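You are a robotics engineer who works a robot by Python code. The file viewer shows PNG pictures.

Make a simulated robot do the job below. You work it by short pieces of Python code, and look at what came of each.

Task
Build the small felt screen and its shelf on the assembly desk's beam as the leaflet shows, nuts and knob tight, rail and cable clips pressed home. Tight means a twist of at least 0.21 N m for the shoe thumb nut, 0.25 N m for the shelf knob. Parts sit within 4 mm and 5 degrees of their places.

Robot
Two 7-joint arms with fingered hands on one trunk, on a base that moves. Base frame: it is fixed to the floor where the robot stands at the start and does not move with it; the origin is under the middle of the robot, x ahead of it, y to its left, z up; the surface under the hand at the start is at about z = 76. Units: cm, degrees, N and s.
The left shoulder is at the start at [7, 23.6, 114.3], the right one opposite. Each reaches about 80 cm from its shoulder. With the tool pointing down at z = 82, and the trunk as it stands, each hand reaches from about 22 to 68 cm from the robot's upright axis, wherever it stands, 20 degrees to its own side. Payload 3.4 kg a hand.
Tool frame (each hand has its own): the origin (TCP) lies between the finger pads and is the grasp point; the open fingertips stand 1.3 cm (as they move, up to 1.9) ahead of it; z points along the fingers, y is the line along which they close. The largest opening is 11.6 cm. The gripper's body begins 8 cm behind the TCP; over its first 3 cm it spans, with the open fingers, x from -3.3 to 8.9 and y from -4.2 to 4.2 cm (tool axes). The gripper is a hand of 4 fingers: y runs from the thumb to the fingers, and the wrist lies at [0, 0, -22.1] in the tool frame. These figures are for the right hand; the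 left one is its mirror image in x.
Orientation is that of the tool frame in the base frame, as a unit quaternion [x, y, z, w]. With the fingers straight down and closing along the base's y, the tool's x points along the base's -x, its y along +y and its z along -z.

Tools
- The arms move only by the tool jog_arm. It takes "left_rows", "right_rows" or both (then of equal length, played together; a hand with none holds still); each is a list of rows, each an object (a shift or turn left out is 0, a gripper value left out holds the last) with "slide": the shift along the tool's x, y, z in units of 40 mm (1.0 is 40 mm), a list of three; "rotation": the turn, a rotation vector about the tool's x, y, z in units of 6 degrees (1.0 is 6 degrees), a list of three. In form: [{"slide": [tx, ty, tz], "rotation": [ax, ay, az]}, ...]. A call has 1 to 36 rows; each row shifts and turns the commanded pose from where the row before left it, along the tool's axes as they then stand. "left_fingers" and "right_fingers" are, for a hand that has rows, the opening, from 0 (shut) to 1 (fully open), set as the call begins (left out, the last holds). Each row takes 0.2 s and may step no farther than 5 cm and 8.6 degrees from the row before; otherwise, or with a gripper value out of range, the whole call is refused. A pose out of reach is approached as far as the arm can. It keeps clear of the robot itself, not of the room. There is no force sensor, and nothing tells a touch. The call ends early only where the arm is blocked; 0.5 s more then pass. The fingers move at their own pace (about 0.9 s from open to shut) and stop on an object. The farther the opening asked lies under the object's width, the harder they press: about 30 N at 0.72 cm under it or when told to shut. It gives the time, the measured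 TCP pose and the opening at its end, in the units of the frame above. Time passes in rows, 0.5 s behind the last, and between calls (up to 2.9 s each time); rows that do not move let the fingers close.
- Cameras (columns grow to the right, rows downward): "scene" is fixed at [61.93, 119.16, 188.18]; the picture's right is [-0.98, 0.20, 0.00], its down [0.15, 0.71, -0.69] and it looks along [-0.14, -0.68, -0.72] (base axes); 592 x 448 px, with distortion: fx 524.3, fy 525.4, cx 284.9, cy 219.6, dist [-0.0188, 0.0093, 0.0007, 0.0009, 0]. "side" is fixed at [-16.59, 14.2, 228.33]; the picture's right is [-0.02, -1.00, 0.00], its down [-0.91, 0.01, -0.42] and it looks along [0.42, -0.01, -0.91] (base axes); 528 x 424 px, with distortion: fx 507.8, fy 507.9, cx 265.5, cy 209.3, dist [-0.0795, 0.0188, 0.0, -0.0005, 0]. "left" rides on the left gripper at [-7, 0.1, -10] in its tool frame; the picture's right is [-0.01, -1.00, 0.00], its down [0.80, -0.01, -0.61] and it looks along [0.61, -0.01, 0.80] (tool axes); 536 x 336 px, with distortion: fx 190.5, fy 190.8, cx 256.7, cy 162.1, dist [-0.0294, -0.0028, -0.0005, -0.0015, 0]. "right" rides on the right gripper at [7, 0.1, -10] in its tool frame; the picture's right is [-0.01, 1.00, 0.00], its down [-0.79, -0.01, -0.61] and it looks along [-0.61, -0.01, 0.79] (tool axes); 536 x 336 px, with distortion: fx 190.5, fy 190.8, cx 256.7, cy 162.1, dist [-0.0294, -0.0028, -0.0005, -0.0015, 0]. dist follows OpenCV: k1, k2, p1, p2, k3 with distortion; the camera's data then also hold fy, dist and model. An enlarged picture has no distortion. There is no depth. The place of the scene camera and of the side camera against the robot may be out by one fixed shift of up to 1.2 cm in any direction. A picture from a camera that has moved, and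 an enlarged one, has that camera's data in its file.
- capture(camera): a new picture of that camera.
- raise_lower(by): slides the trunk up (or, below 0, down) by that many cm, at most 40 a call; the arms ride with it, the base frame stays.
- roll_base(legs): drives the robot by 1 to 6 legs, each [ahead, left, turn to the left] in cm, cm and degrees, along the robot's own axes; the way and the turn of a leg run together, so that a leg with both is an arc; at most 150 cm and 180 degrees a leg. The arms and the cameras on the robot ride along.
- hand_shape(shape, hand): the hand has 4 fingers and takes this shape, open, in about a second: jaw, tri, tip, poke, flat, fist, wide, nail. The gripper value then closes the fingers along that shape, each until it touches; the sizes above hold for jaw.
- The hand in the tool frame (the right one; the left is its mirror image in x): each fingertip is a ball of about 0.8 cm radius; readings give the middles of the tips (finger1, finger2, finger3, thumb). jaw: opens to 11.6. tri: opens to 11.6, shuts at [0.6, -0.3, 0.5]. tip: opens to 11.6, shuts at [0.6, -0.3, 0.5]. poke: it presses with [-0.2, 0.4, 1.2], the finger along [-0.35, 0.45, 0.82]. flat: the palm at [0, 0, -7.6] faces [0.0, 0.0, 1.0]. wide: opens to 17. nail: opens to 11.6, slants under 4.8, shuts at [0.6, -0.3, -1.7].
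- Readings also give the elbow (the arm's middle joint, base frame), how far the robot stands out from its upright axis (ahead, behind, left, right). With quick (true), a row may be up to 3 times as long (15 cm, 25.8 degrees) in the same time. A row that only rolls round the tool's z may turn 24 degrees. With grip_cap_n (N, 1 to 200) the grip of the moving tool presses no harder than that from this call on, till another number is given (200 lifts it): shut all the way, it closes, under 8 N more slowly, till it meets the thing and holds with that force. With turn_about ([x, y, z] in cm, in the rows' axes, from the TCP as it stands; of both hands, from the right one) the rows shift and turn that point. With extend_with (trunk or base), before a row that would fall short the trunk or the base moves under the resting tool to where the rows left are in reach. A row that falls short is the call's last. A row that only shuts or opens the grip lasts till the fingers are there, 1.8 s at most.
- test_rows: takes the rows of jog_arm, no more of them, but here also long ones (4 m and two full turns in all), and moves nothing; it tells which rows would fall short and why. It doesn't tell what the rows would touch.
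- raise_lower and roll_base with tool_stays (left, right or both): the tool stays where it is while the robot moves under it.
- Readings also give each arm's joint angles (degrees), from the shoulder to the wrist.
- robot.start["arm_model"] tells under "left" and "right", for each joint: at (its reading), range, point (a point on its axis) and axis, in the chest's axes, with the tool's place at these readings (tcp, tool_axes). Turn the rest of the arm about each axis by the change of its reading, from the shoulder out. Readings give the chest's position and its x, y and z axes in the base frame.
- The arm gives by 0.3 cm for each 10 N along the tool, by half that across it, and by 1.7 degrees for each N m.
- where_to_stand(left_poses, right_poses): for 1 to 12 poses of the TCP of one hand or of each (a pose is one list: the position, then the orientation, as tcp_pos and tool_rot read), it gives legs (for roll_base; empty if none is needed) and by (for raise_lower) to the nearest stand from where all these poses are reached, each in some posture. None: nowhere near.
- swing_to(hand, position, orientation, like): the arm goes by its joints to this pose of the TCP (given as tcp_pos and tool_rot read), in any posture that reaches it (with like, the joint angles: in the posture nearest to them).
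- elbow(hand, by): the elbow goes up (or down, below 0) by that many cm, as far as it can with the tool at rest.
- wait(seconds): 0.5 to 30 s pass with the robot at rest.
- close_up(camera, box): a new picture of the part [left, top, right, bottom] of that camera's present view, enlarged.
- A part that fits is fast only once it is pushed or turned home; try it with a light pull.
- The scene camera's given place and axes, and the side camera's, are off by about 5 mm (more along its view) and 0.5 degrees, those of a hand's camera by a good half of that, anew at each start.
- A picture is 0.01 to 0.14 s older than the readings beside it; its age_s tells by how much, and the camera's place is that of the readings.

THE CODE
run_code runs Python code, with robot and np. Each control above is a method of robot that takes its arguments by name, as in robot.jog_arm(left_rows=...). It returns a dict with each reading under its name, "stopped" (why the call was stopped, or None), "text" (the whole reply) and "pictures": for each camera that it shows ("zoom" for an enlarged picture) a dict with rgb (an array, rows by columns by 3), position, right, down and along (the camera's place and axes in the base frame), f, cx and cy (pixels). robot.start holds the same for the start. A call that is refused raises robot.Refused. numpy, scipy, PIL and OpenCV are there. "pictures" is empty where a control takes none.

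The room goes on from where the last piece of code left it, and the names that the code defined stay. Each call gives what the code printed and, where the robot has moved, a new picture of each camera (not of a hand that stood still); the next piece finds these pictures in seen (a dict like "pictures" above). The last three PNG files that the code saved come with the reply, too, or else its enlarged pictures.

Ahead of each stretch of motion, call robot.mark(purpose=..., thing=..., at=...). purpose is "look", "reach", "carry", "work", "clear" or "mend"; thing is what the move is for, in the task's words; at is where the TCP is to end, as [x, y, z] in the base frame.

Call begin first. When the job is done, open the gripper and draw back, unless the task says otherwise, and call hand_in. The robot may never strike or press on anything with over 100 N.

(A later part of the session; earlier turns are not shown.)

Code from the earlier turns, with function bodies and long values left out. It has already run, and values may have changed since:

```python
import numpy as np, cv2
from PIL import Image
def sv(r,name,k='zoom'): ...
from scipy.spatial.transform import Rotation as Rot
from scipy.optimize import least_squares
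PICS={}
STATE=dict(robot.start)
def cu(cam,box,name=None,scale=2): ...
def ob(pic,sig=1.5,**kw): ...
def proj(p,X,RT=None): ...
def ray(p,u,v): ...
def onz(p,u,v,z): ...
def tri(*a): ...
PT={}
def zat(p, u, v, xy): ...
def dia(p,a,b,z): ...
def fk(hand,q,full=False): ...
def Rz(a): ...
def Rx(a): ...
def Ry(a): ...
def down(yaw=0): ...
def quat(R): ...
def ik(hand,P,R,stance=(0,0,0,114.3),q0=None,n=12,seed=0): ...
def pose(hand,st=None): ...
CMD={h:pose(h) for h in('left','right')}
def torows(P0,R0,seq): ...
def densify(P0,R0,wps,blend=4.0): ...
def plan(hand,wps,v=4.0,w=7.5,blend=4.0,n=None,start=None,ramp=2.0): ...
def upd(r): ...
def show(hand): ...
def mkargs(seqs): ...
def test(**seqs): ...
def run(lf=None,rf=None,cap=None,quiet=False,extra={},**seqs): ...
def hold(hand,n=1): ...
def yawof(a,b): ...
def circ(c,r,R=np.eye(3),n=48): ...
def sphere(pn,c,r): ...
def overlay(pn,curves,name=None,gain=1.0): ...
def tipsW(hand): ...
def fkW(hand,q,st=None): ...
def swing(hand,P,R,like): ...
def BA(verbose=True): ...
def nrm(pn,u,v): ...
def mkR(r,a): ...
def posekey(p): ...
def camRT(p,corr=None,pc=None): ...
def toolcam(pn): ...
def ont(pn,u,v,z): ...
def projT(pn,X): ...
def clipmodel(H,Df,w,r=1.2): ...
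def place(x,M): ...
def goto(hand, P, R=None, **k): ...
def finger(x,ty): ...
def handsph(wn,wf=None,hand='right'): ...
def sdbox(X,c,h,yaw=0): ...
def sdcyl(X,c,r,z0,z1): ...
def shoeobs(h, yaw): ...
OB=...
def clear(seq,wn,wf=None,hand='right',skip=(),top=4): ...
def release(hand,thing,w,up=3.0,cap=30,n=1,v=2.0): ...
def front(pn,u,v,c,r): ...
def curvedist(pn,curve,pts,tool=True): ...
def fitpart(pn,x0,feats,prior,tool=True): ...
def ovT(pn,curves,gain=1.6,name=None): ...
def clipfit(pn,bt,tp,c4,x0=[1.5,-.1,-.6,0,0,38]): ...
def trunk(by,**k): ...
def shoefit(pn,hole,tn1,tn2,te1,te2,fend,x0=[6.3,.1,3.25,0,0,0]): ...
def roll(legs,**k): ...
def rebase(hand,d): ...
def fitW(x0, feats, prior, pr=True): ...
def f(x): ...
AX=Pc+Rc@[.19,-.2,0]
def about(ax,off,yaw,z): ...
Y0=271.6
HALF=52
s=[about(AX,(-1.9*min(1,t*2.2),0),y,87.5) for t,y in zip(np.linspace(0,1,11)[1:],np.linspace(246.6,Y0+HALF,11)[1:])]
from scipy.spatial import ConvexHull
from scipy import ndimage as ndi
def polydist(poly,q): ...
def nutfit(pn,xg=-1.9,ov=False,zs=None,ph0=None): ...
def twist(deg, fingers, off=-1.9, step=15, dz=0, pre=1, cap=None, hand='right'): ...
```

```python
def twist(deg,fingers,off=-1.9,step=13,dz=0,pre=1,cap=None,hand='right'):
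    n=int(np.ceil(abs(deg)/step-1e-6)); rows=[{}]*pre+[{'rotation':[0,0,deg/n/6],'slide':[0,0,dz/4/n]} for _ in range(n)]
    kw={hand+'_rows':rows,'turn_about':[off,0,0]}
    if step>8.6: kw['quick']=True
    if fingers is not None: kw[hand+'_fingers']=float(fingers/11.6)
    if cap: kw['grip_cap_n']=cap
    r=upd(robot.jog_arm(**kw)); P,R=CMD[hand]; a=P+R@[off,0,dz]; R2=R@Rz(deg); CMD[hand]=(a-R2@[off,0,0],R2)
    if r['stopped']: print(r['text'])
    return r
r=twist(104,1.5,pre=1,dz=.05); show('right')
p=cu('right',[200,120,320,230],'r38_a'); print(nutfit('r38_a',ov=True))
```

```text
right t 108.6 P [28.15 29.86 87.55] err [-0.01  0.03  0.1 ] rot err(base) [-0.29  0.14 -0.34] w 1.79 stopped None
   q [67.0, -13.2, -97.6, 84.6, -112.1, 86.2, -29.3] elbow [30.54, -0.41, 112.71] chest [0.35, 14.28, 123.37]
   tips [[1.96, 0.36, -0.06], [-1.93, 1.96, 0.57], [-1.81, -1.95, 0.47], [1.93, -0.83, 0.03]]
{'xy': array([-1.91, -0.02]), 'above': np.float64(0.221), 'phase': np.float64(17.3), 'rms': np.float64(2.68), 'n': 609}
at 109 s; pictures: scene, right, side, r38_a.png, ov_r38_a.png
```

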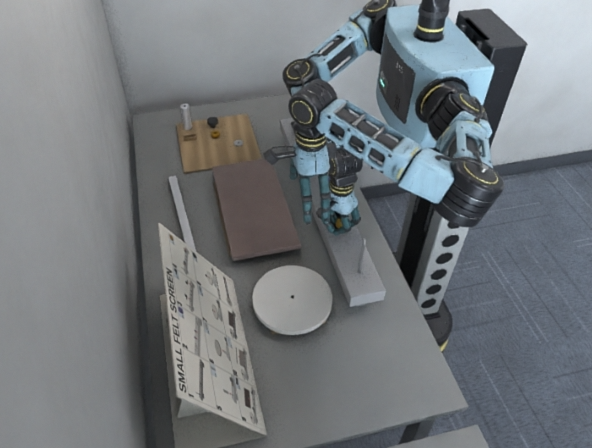

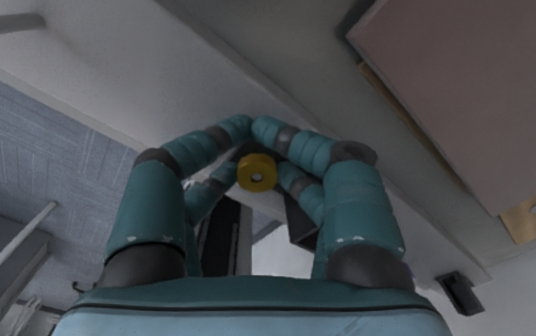

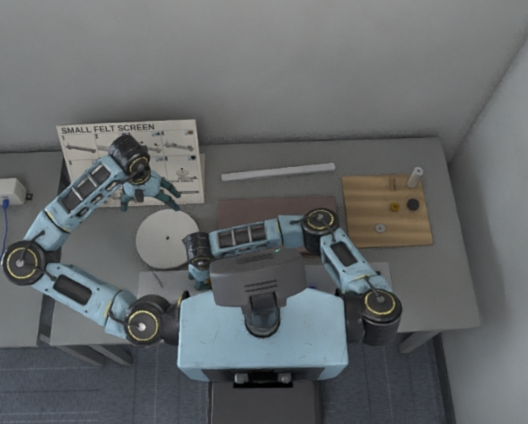

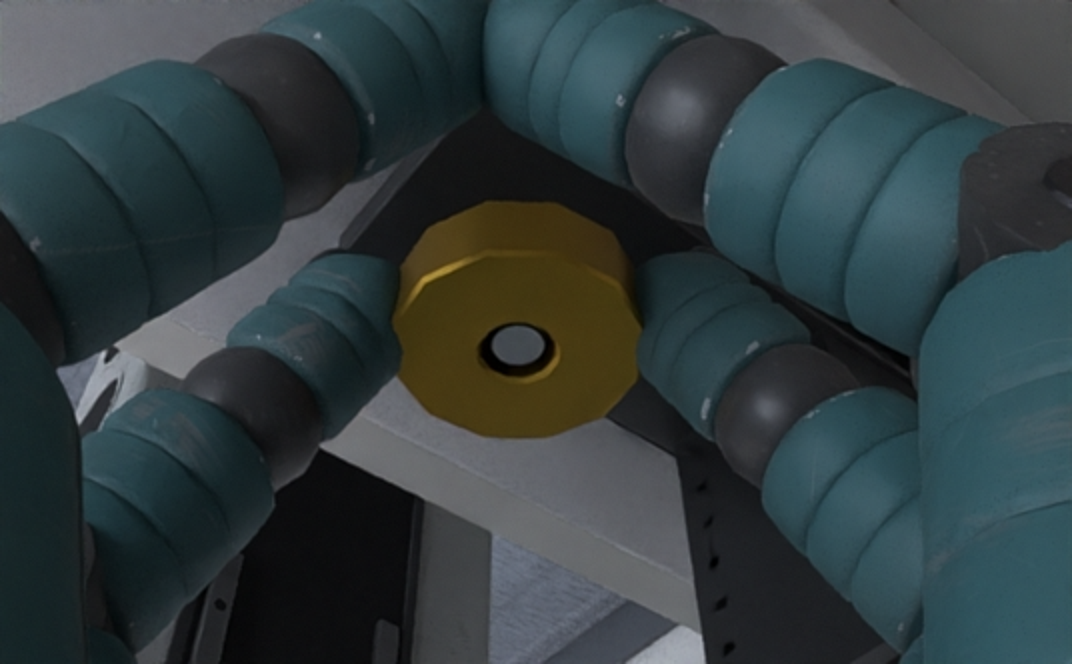

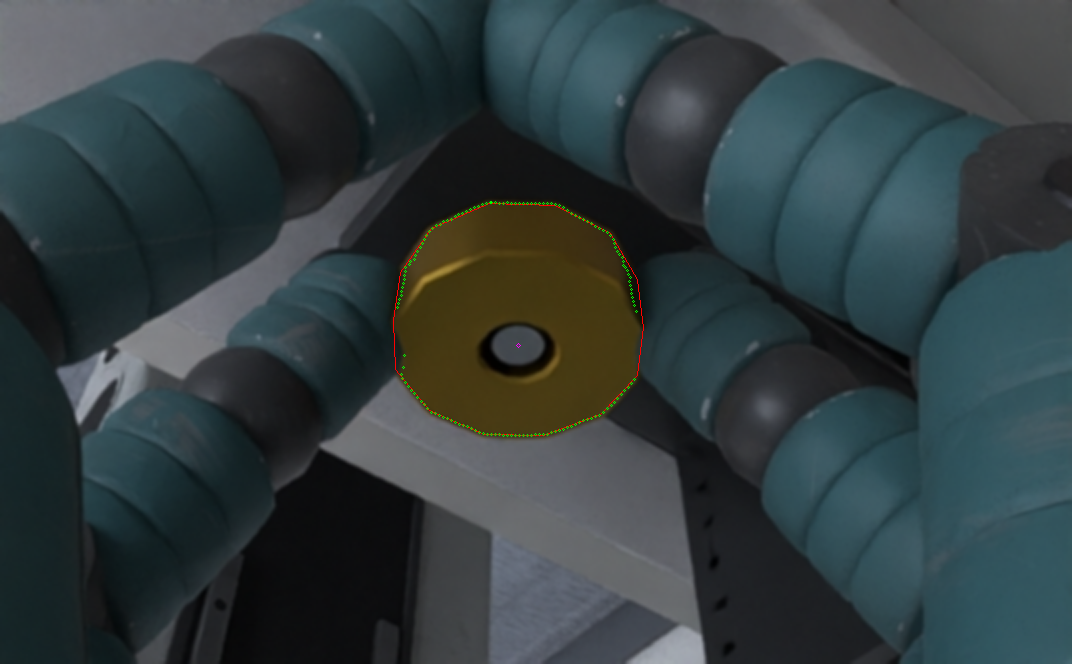

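```python
K=[40]
def meas(xg=-1.9,ov=False):
    K[0]+=1; n='r%d'%K[0]; cu('right',[200,120,320,230] if xg<-1 else [200,100,320,210],n); import os
    try: o=nutfit(n,xg,ov)
    except Exception as e: o=repr(e)
    P,R=pose('right'); Pc,Rc=CMD['right']
    print(n,{k:(v.tolist() if hasattr(v,'tolist') else v) for k,v in o.items()} if isinstance(o,dict) else o,'err',P-Pc,'yawerr %.2f'%np.degrees(Rot.from_matrix(R@Rc.T).as_rotvec())[2],'t',STATE['time_s'],'w',STATE['right_width']); return o
prev=0.221
for i in range(4):
    r=twist(-104,3.7); o=meas()
    r=twist(104,1.5,dz=.07); o=meas()
    if r['stopped'] or not isinstance(o,dict) or prev-o['above']<.025: break
    prev=o['above']
show('right')
```

```text
r41 {'xy': [-1.93, 0.03], 'above': 0.308, 'phase': 1.2, 'rms': 2.2, 'n': 734} err [ 0.15  0.12 -0.03] yawerr 0.04 t 111.7 w 3.76
r42 {'xy': [-2.08, 0.01], 'above': 0.279, 'phase': 29.4, 'rms': 3.32, 'n': 613} err [ 0.19  0.11 -0.17] yawerr 0.02 t 119.0 w 2.03
right t 119.0 P [28.35 29.94 87.21] err [ 0.19  0.11 -0.17] rot err(base) [0.14 0.29 0.02] w 2.03 stopped None
   q [67.1, -13.1, -97.8, 84.7, -112.1, 85.6, -29.5] elbow [30.86, -0.79, 112.93] chest [0.41, 14.42, 123.3]
   tips [[1.93, 0.32, -0.2], [-1.95, 2.06, 0.46], [-1.92, -1.89, 0.38], [1.92, -0.73, 0.13]]
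at 119 s; pictures: scene, side, r41.png, r42.png
```

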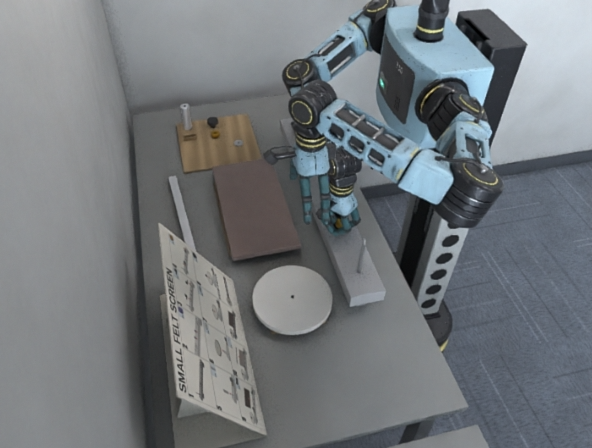

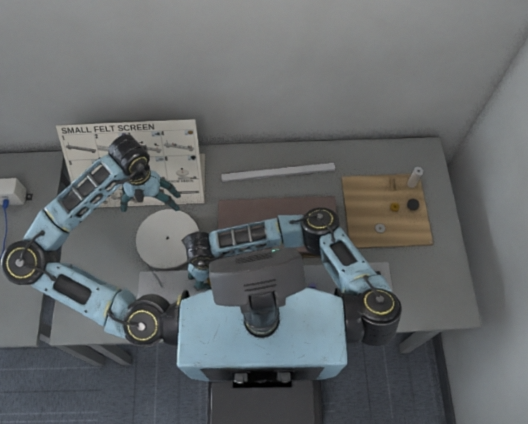

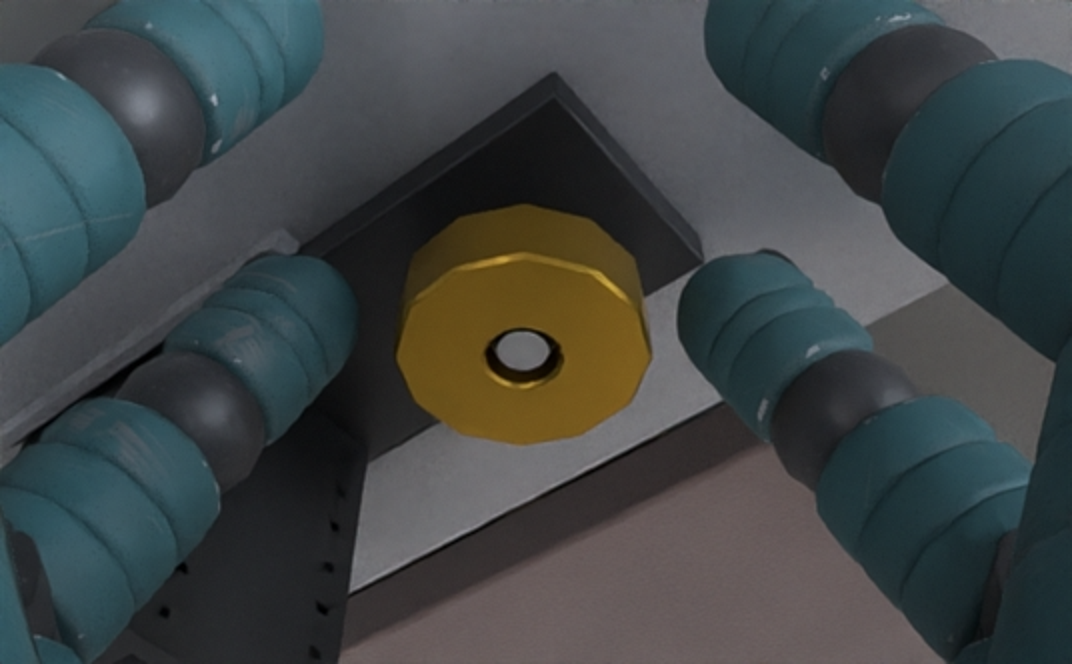

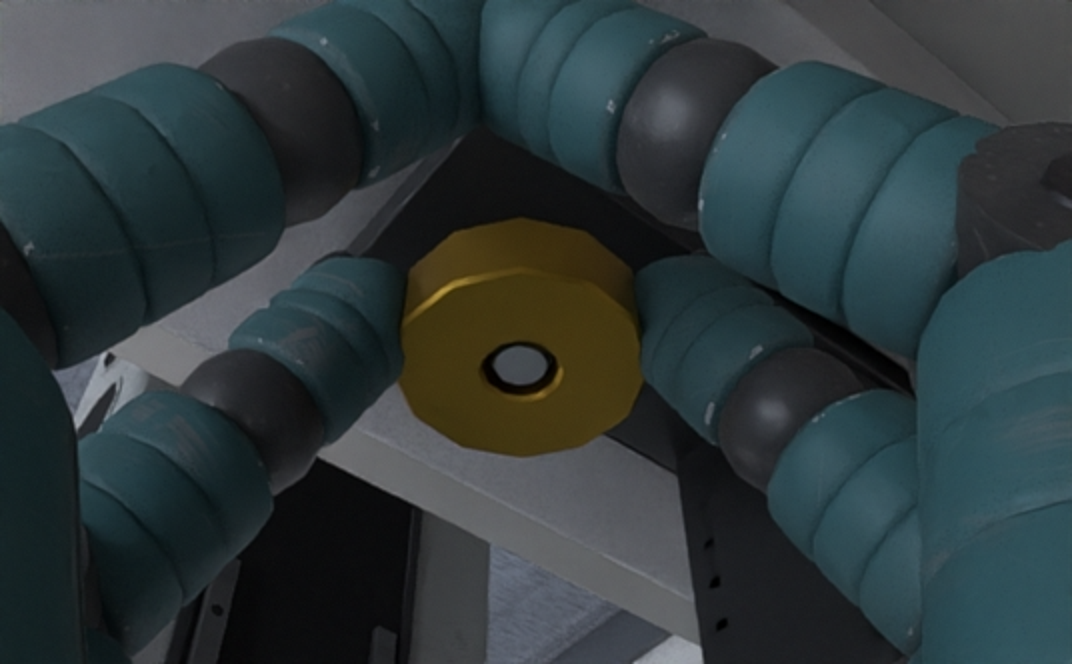

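```python
def stroke(w=1.5,cap=16,push=.15,deg=104,dz=.04):
    n=int(np.ceil(deg/13)); off=-1.9
    rows=[{}]+[{'rotation':[0,0,deg/n/6],'slide':[0,0,((push if i==0 else 0)+dz/n)/4]} for i in range(n)]
    r=upd(robot.jog_arm(right_rows=rows,turn_about=[off,0,0],quick=True,right_fingers=w/11.6,grip_cap_n=cap))
    P,R=CMD['right']; a=P+R@[off,0,push+dz]; R2=R@Rz(deg); CMD['right']=(a-R2@[off,0,0],R2); return r
r=twist(-104,3.7,dz=-.04); o=meas(); cu('left',[305,120,360,160],'l43')
for i in range(2):
    r=stroke(); o=meas()
    r=twist(-104,3.7,dz=-.15); o=meas()
cu('left',[305,120,360,160],'l47')
Image.fromarray(np.hstack([PICS[k]['rgb'][60:260,170:350] for k in['r36_a','r41','r43','r45','r47']])).resize((1800,400),Image.BICUBIC).save('cmp.png')
```

```text
r43 {'xy': [-1.94, 0.05], 'above': 0.256, 'phase': 13.2, 'rms': 3.57, 'n': 750} err [0.01 0.03 0.08] yawerr -0.07 t 122.1 w 3.7
r44 {'xy': [-1.89, 0.01], 'above': 0.074, 'phase': 15.5, 'rms': 3.04, 'n': 599} err [-0.02  0.    0.1 ] yawerr -0.08 t 126.0 w 1.88
r45 {'xy': [-1.97, 0.04], 'above': 0.204, 'phase': 29.4, 'rms': 3.28, 'n': 731} err [ 0.09 -0.01 -0.  ] yawerr -0.07 t 129.2 w 3.7
r46 {'xy': [-1.89, 0.04], 'above': 0.145, 'phase': 26.7, 'rms': 3.55, 'n': 668} err [ 0.05  0.1  -0.02] yawerr -0.45 t 132.7 w 1.85
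r47 {'xy': [-1.85, -0.01], 'above': 0.214, 'phase': 9.4, 'rms': 2.12, 'n': 763} err [0.01 0.01 0.03] yawerr 0.04 t 135.8 w 3.65
at 136 s; pictures: scene, right, side, r47.png, l47.png, cmp.png
```

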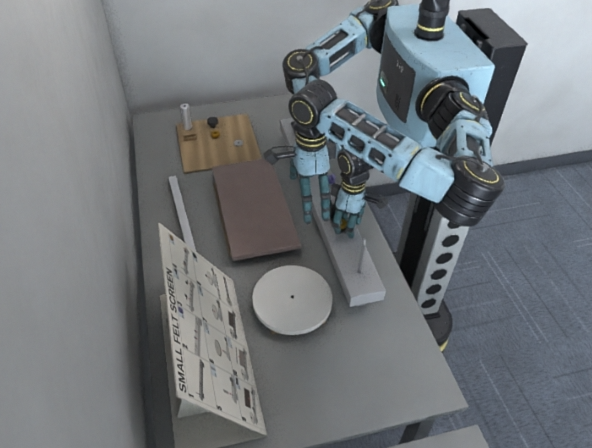

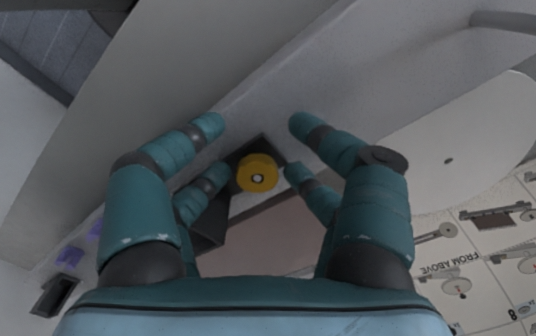

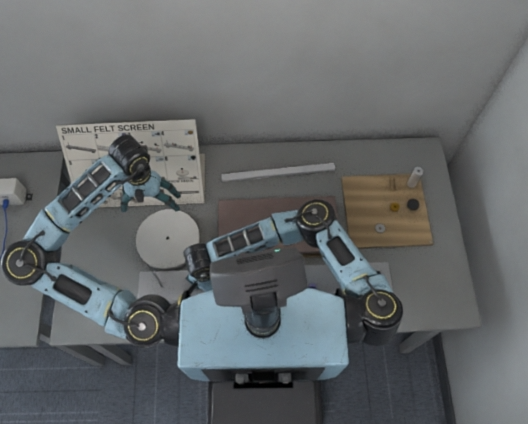

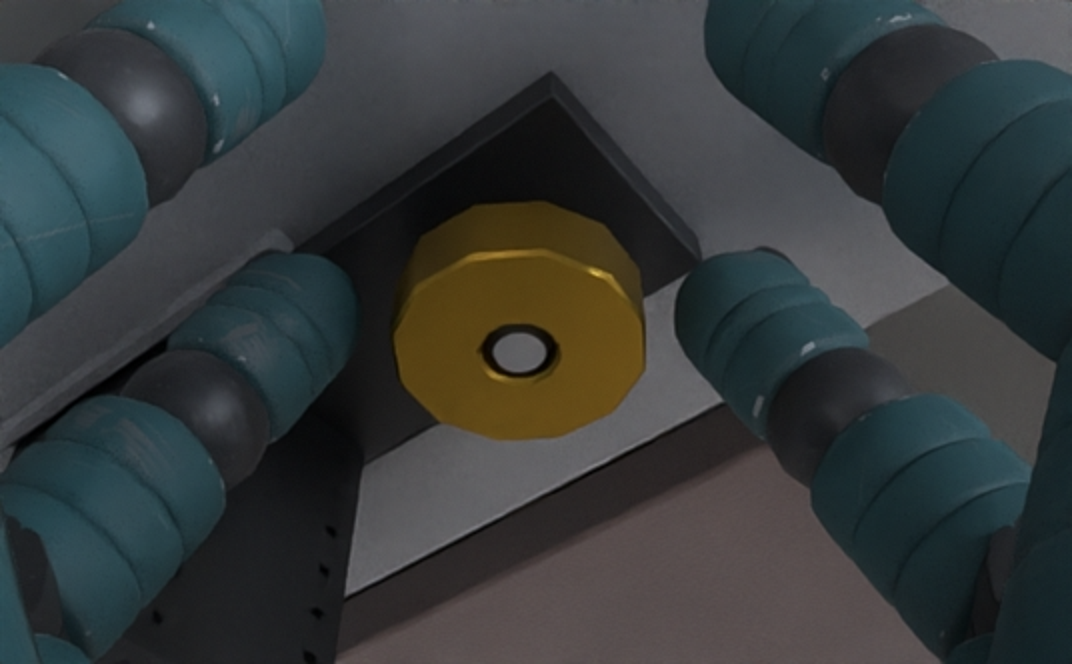

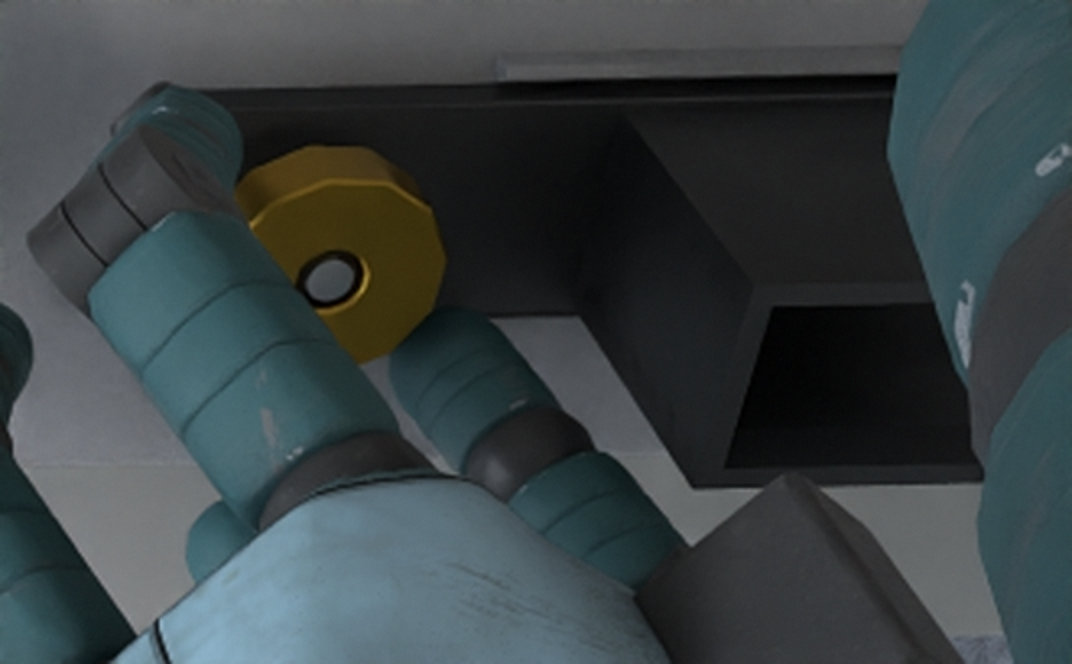

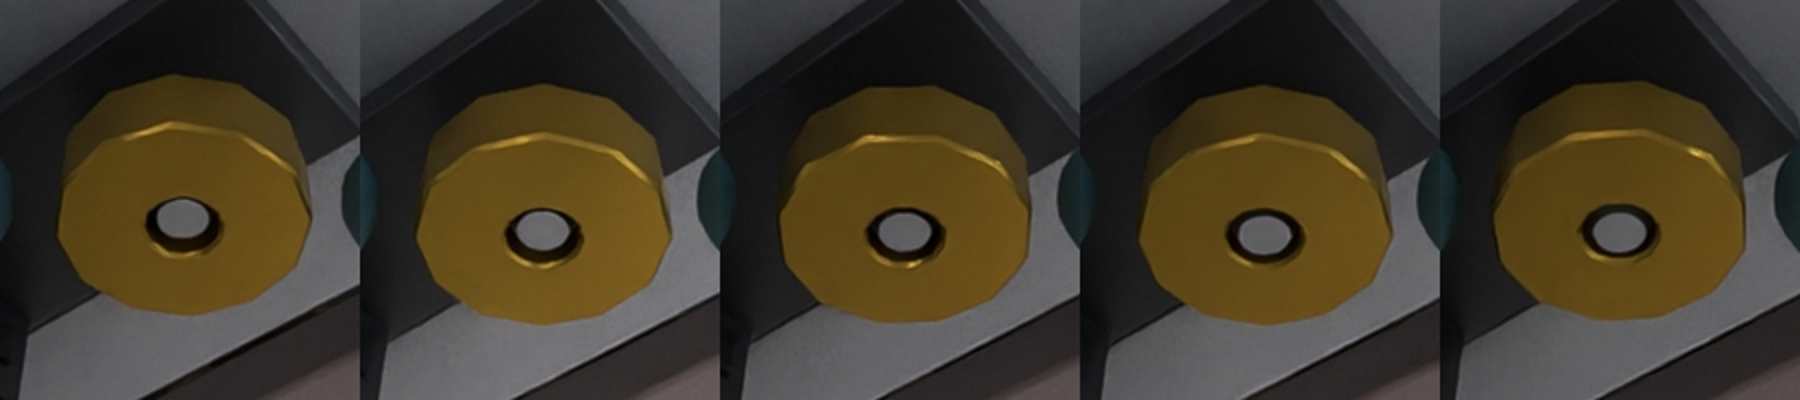

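```python
def wrap30(a): return (a+15)%30-15
def rundown(N,o,zmin=87.05):
    for i in range(N):
        dz=.032 if CMD['right'][0][2]>zmin else 0
        r=stroke(push=.08,dz=dz); o2=meas()
        d=wrap30(o2['phase']-o['phase']); print('   slip',round(d,1),'z',CMD['right'][0][2].round(2))
        if r['stopped'] or abs(d)>6.5: return False,o2
        r=twist(-104,3.7,dz=-.08); o=meas()
    return True,o
ok,o=rundown(8,o)
```

```text
r48 {'xy': [-1.89, 0.01], 'above': 0.123, 'phase': 4.0, 'rms': 2.32, 'n': 638} err [ 0.06  0.   -0.05] yawerr -0.08 t 139.3 w 1.85
   slip -5.4 z 87.23
r49 {'xy': [-1.86, 0.07], 'above': 0.216, 'phase': 19.6, 'rms': 2.38, 'n': 736} err [ 0.06 -0.09 -0.16] yawerr -0.07 t 142.4 w 3.8
r50 {'xy': [-1.89, 0.04], 'above': 0.012, 'phase': 25.2, 'rms': 2.7, 'n': 655} err [-0.01  0.02 -0.01] yawerr 0.13 t 146.3 w 1.74
   slip 5.6 z 87.2
r51 {'xy': [-1.86, 0.05], 'above': 0.077, 'phase': 5.7, 'rms': 2.38, 'n': 727} err [-0.02 -0.08  0.  ] yawerr -0.07 t 149.4 w 3.69
r52 {'xy': [-1.88, 0.03], 'above': -0.002, 'phase': 5.2, 'rms': 2.06, 'n': 606} err [ 0.08 -0.02 -0.03] yawerr 0.02 t 153.1 w 1.88
   slip -0.5 z 87.16
r53 {'xy': [-1.83, 0.01], 'above': 0.065, 'phase': 20.9, 'rms': 2.24, 'n': 751} err [ 0.15 -0.1  -0.  ] yawerr 0.04 t 156.2 w 3.7
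r54 {'xy': [-1.85, 0.02], 'above': -0.065, 'phase': 15.6, 'rms': 3.73, 'n': 616} err [0.16 0.05 0.06] yawerr 0.02 t 159.8 w 1.87
   slip -5.3 z 87.13
r55 {'xy': [-1.84, 0.01], 'above': -0.029, 'phase': 29.3, 'rms': 1.74, 'n': 721} err [ 0.13 -0.01  0.2 ] yawerr -0.22 t 162.9 w 3.68
r56 {'xy': [-1.8, -0.04], 'above': -0.186, 'phase': 15.1, 'rms': 3.47, 'n': 609} err [ 0.   -0.04  0.07] yawerr 0.13 t 166.4 w 1.63
   slip -14.2 z 87.1
at 166 s; pictures: scene, right, side, r54.png, r55.png, r56.png
```

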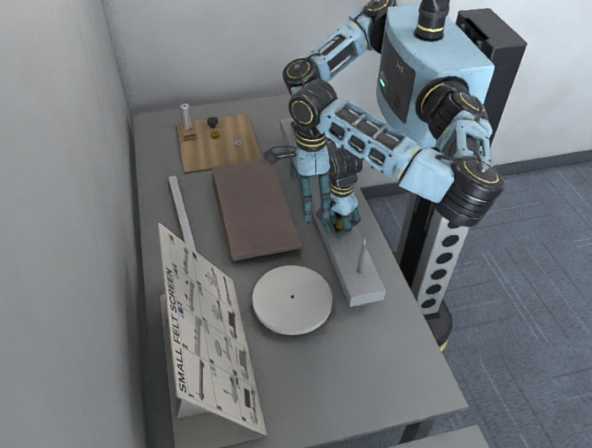

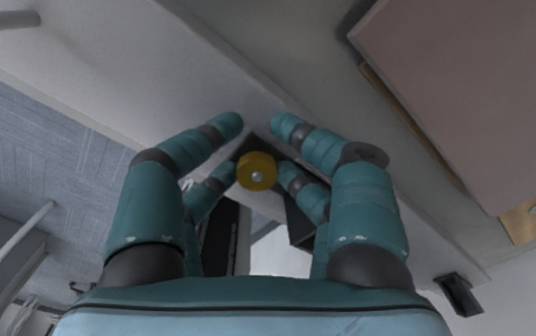

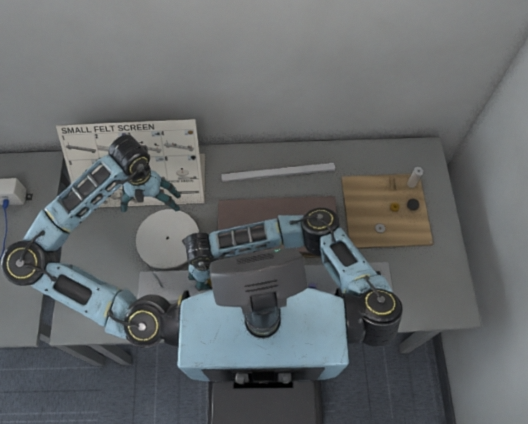

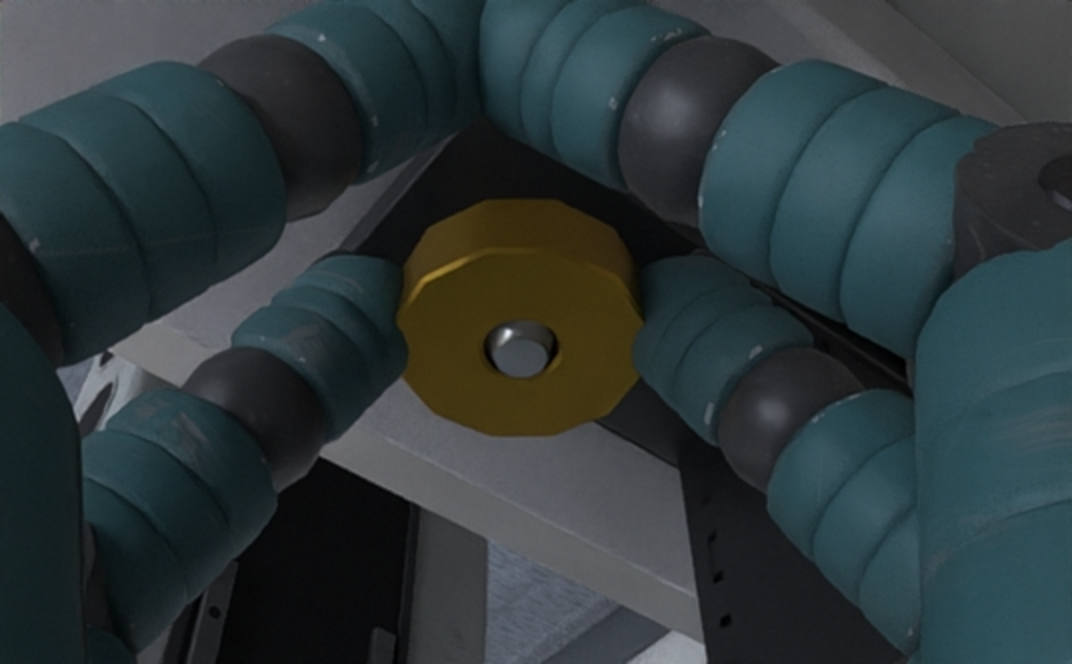

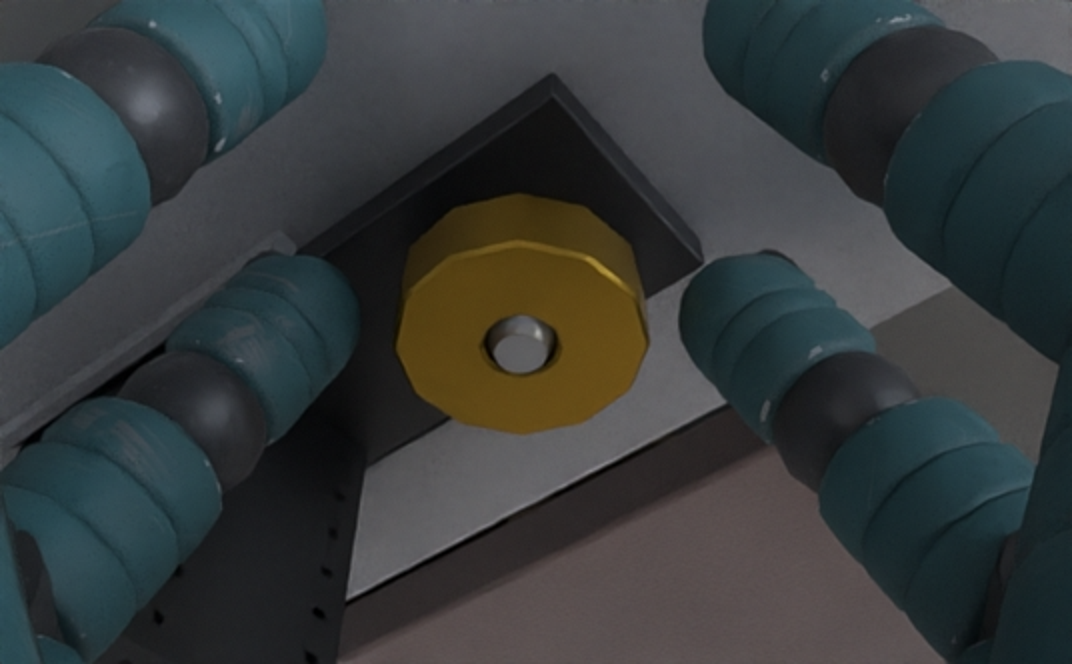

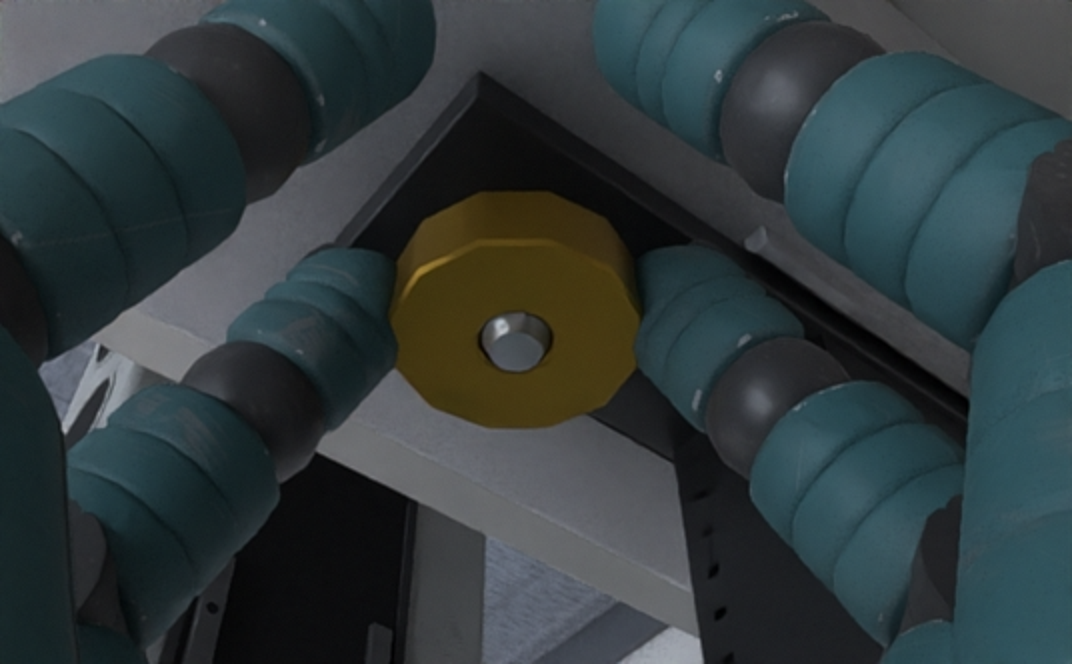

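```python
def curyaw(hand='right'): R=CMD[hand][1]; return np.degrees(np.arctan2(-R[1,0],-R[0,0]))%360
def rundown(N,ph,Y0,zmin=87.05,HALF=53):
    # ph: the nut's phase in the hand at the end of the last stroke
    for i in range(N):
        y=curyaw(); rel=(y-Y0+180)%360-180; room=HALF-rel
        back=room-(ph+room-15)%30
        r=twist(-back,3.7,dz=-.08); o=meas(); rel+=back
        room=rel+HALF; deg=room if 9<room%30<21 else (room-(room-21)%30)
        dz=.032*deg/104 if CMD['right'][0][2]>zmin else 0
        r=stroke(push=.08,dz=dz,deg=deg); o2=meas(); ph=o2['phase']
        d=wrap30(o2['phase']-o['phase']); print('   back %.0f stroke %.0f slip %.1f (full: %.1f) z %.2f'%(back,deg,d,wrap30(-deg),CMD['right'][0][2]))
        if r['stopped'] or abs(d)>5.5: return False,o2
    return True,o2
ok,o=rundown(8,o['phase'],271.6)
```

```text
r57 {'xy': [-1.85, 0.01], 'above': -0.05, 'phase': 14.4, 'rms': 5.56, 'n': 745} err [ 0.04 -0.03  0.1 ] yawerr 0.09 t 169.1 w 3.75
r58 {'xy': [-1.88, -0.02], 'above': -0.221, 'phase': 8.0, 'rms': 5.08, 'n': 626} err [ 0.16 -0.12  0.09] yawerr 0.17 t 172.6 w 1.5
   back 90 stroke 81 slip -6.4 (full: 9.0) z 87.08
at 173 s; pictures: scene, right, side, r57.png, r58.png
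```

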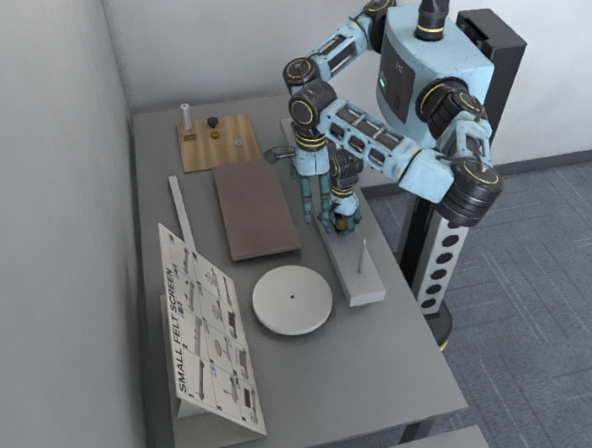

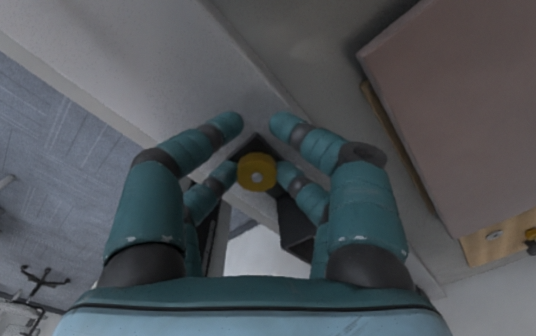

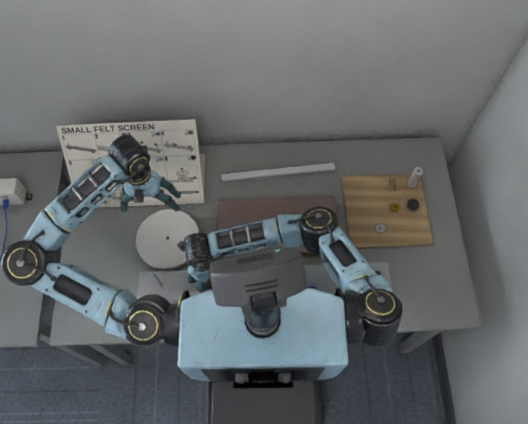

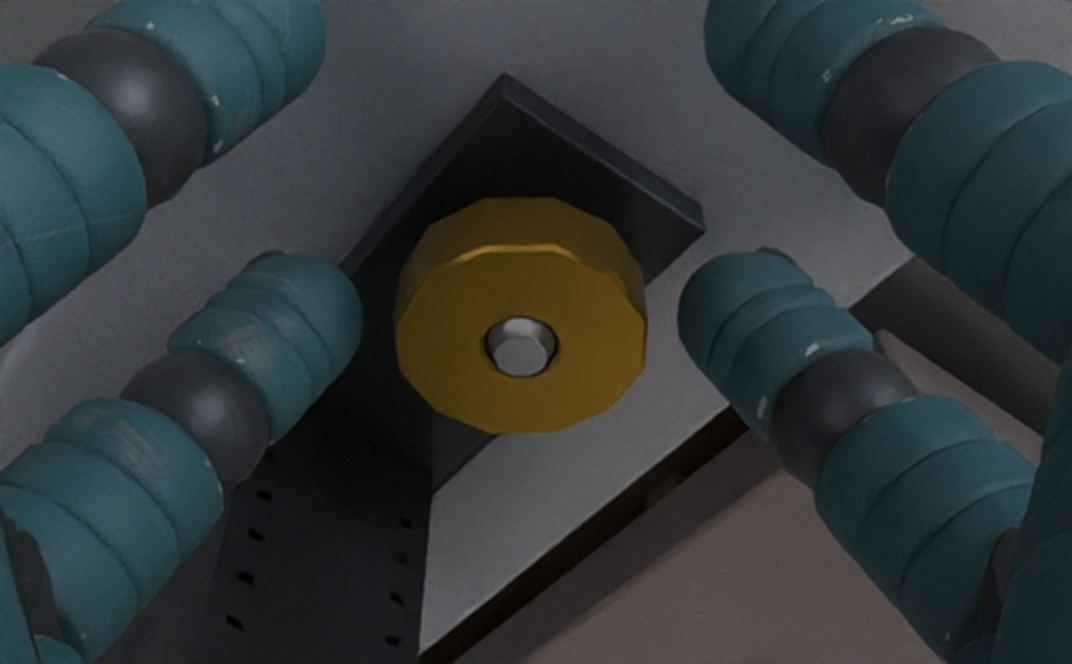

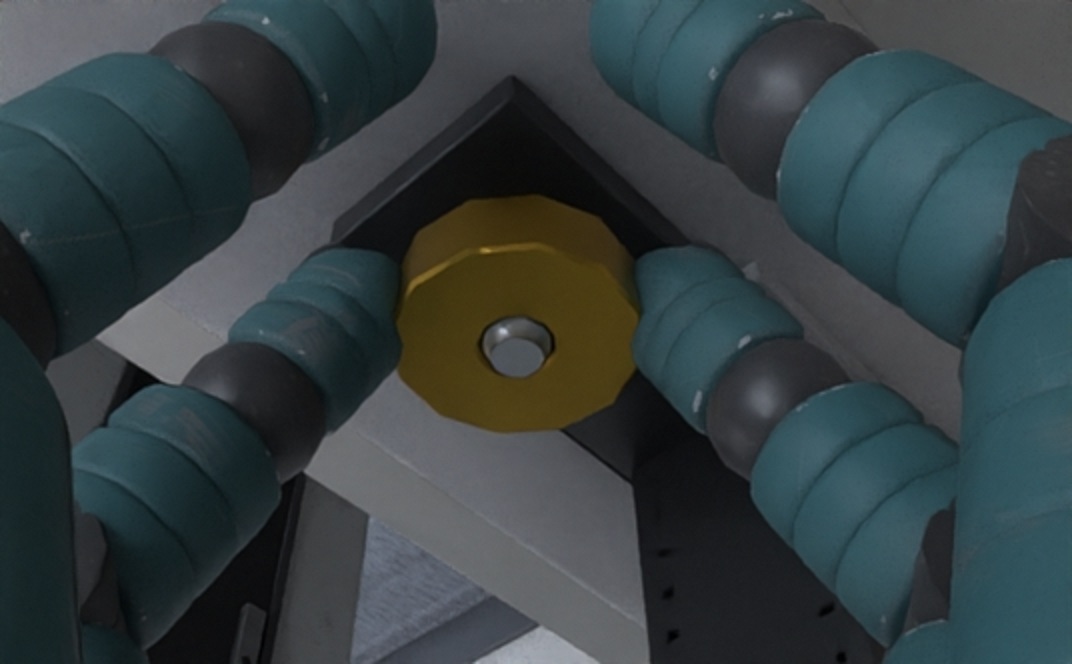

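```python
def yellow(pn,c):
    p=PICS[pn]; im=cv2.resize(cv2.GaussianBlur(p['rgb'],(0,0),.7),None,fx=2,fy=2,interpolation=cv2.INTER_CUBIC).astype(float)
    r,g,b=im[...,0],im[...,1],im[...,2]; yv=r-b; m=(yv/(r+b+20)>.3)&(g>b+8)
    lab,n=ndi.label(m); sz=ndi.sum(m,lab,range(1,n+1)); cm=ndi.center_of_mass(m,lab,range(1,n+1))
    k=np.argmax([s/(1+(np.hypot(q[1]-c[0],q[0]-c[1])/100)**4) for s,q in zip(sz,cm)])+1; m=lab==k
    thr=.5*np.percentile(yv[m],20); m=ndi.binary_dilation(m,iterations=3)&(yv>thr); mf=ndi.binary_fill_holes(m)
    teal=ndi.binary_dilation(ndi.binary_opening((g>r+6)&(b>r+6)&((g-r)/(g+r+1)>.12),iterations=2),iterations=10)
    cs=max(cv2.findContours(mf.astype(np.uint8),cv2.RETR_EXTERNAL,cv2.CHAIN_APPROX_NONE)[0],key=len)[:,0,:]
    return im,cs[~teal[cs[:,1],cs[:,0]]].astype(float)
def nutW(pn,ax,ov=False,free=False):
    im,q=yellow(pn,proj(pn,ax)); RT=camRT(pn)
    def hull(x):
        a=np.radians(x[3]+30*np.arange(12)); ring=np.stack([np.cos(a),np.sin(a),0*a],1)
        X=np.concatenate([ring*1.41,ring*1.465-[0,0,.06],ring*1.465-[0,0,.93]])+x[:3]; uv=proj(pn,X,RT); return uv[ConvexHull(uv).vertices]
    best=min([least_squares(lambda x:np.concatenate([polydist(hull(x),q),(x[:2]-ax[:2])*(30 if free else 3000)]),[ax[0],ax[1],ax[2],ph],loss='cauchy') for ph in(0,10,20)],key=lambda s:s.cost); x=best.x
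    if ov:
        o=im.clip(0,255).astype(np.uint8).copy(); cv2.polylines(o,[hull(x).round().astype(np.int32)],True,(255,0,0),1)
        for u in q[::4]: cv2.circle(o,tuple(u.astype(int)),1,(0,255,0))
        Image.fromarray(o).save('ov_'+pn+'.png')
    return dict(P=x[:3].round(3).tolist(),phase=round(float(x[3]%30),1),med=round(float(np.median(np.abs(best.fun[:len(q)]))),2),n=len(q))
cu('left',[305,120,360,160],'l58')
for k in['l34','l36','l43','l47','l58']: print(k,nutW(k,PT['studL'],ov=k in('l47','l58')))
```

```text
l34 {'P': [26.808, 28.646, 87.639], 'phase': 20.2, 'med': 2.41, 'n': 318}
l36 {'P': [26.808, 28.646, 87.674], 'phase': 26.8, 'med': 1.37, 'n': 394}
l43 {'P': [27.239, 28.942, 88.433], 'phase': 9.2, 'med': 0.93, 'n': 515}
l47 {'P': [27.205, 28.929, 88.322], 'phase': 12.2, 'med': 0.94, 'n': 489}
l58 {'P': [26.808, 28.622, 87.392], 'phase': 9.6, 'med': 3.47, 'n': 478}
at 173 s; pictures: l58.png, ov_l47.png, ov_l58.png
```

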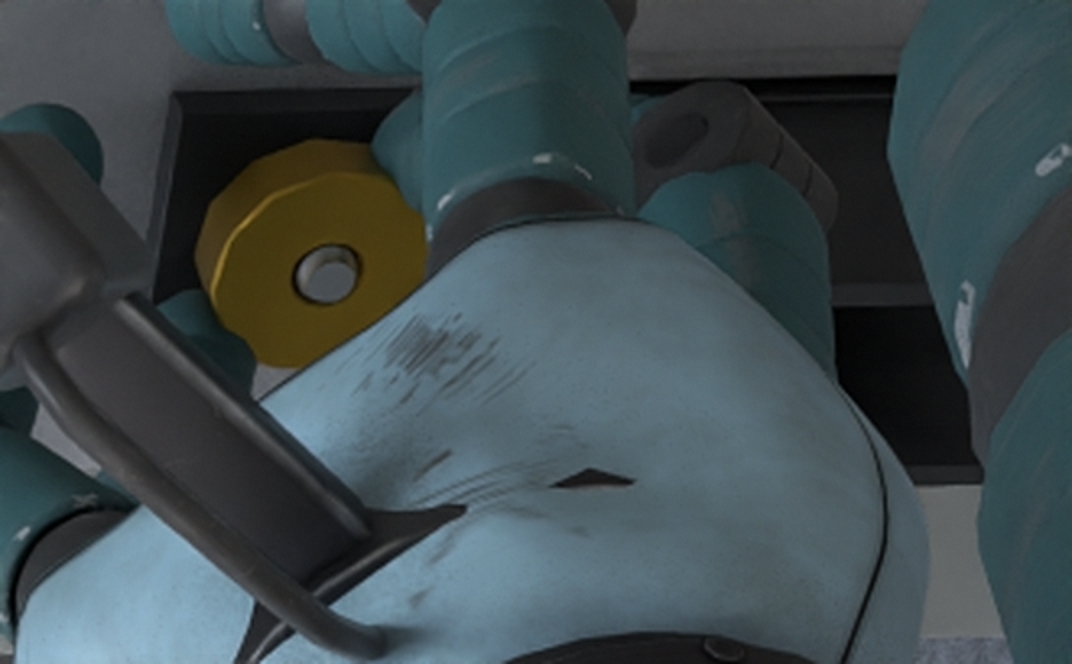

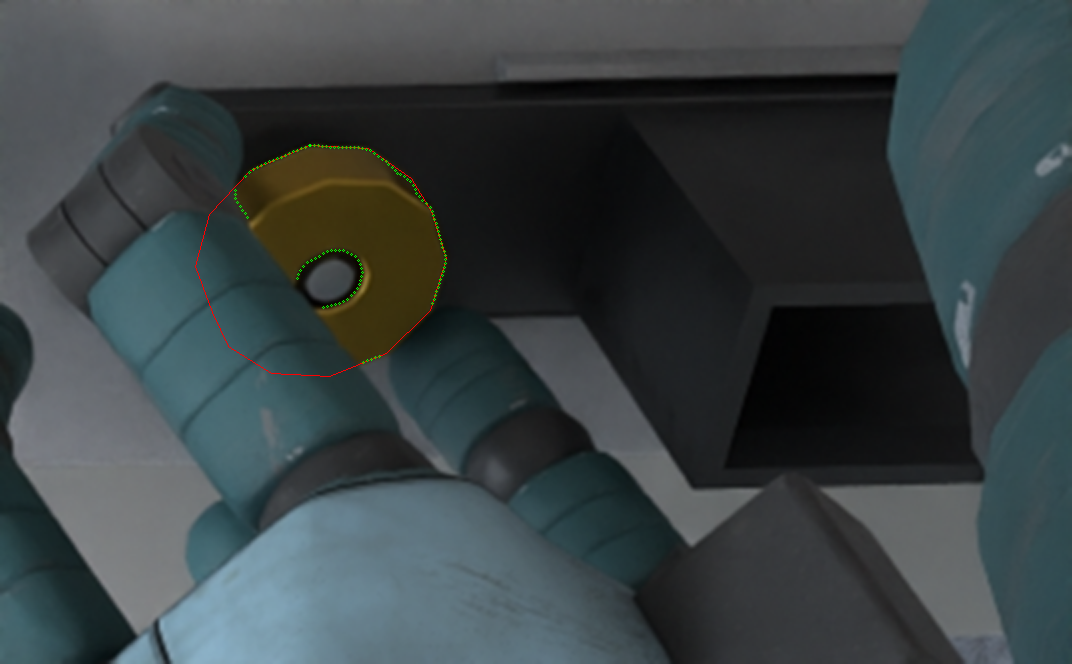

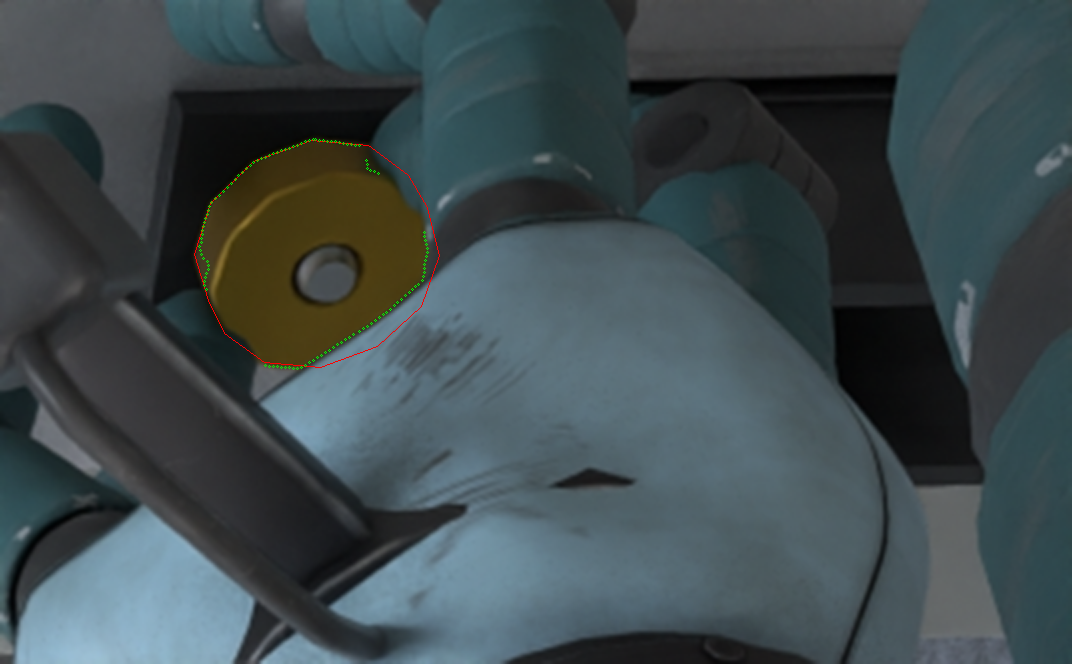

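```python
def nutW(pn,ax,ov=False):
    im,q=yellow(pn,proj(pn,ax)); RT=camRT(pn)
    def hull(x):
        a=np.radians(x[1]+30*np.arange(12)); ring=np.stack([np.cos(a),np.sin(a),0*a],1)*x[2]
        X=np.concatenate([ring*1.41,ring*1.465-[0,0,.06],ring*1.465-[0,0,.93]])+[ax[0],ax[1],x[0]]; uv=proj(pn,X,RT)+x[3]*np.array([.85,-.53]); return uv[ConvexHull(uv).vertices]
    best=min([least_squares(lambda x:polydist(hull(x),q),[ax[2],ph,1,0],loss='cauchy',bounds=([80,-99,.97,-5],[110,99,1.04,5])) for ph in(0,10,20)],key=lambda s:s.cost); x=best.x
    return dict(z=round(float(x[0]),3),phase=round(float(x[1]%30),1),sc=round(float(x[2]),3),med=round(float(np.median(np.abs(best.fun))),2),n=len(q))
for k in['l36','l43','l47','l58']: print(k,nutW(k,PT['studL']))
def lm():
    n='l%d'%K[0]; cu('left',[305,120,360,160],n); o=nutW(n,PT['studL']); print('   ',n,o); return o
r=twist(-95,3.7,dz=-.08); o=meas(); lm()
r=stroke(w=1.0,cap=30,push=.08,dz=0,deg=102); o=meas(); lm()
```

```text
l36 {'z': 87.659, 'phase': 27.0, 'sc': 1.023, 'med': 0.63, 'n': 394}
l43 {'z': 87.666, 'phase': 9.2, 'sc': 1.026, 'med': 1.03, 'n': 515}
l47 {'z': 87.603, 'phase': 12.3, 'sc': 1.024, 'med': 0.97, 'n': 489}
l58 {'z': 87.333, 'phase': 8.9, 'sc': 0.97, 'med': 3.22, 'n': 478}
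r59 {'xy': [-1.9, 0.01], 'above': -0.07, 'phase': 13.6, 'rms': 2.95, 'n': 747} err [ 0.03 -0.1   0.06] yawerr -0.12 t 175.4 w 3.58
    l59 {'z': 87.396, 'phase': 8.9, 'sc': 1.027, 'med': 0.91, 'n': 502}
r60 {'xy': [-1.88, 0.02], 'above': -0.14, 'phase': 10.4, 'rms': 4.18, 'n': 573} err [0.03 0.06 0.04] yawerr -0.17 t 182.7 w 1.91
    l60 {'z': 87.395, 'phase': 29.7, 'sc': 1.027, 'med': 21.67, 'n': 604}
at 183 s; pictures: scene, right, side, l59.png, r60.png, l60.png
```

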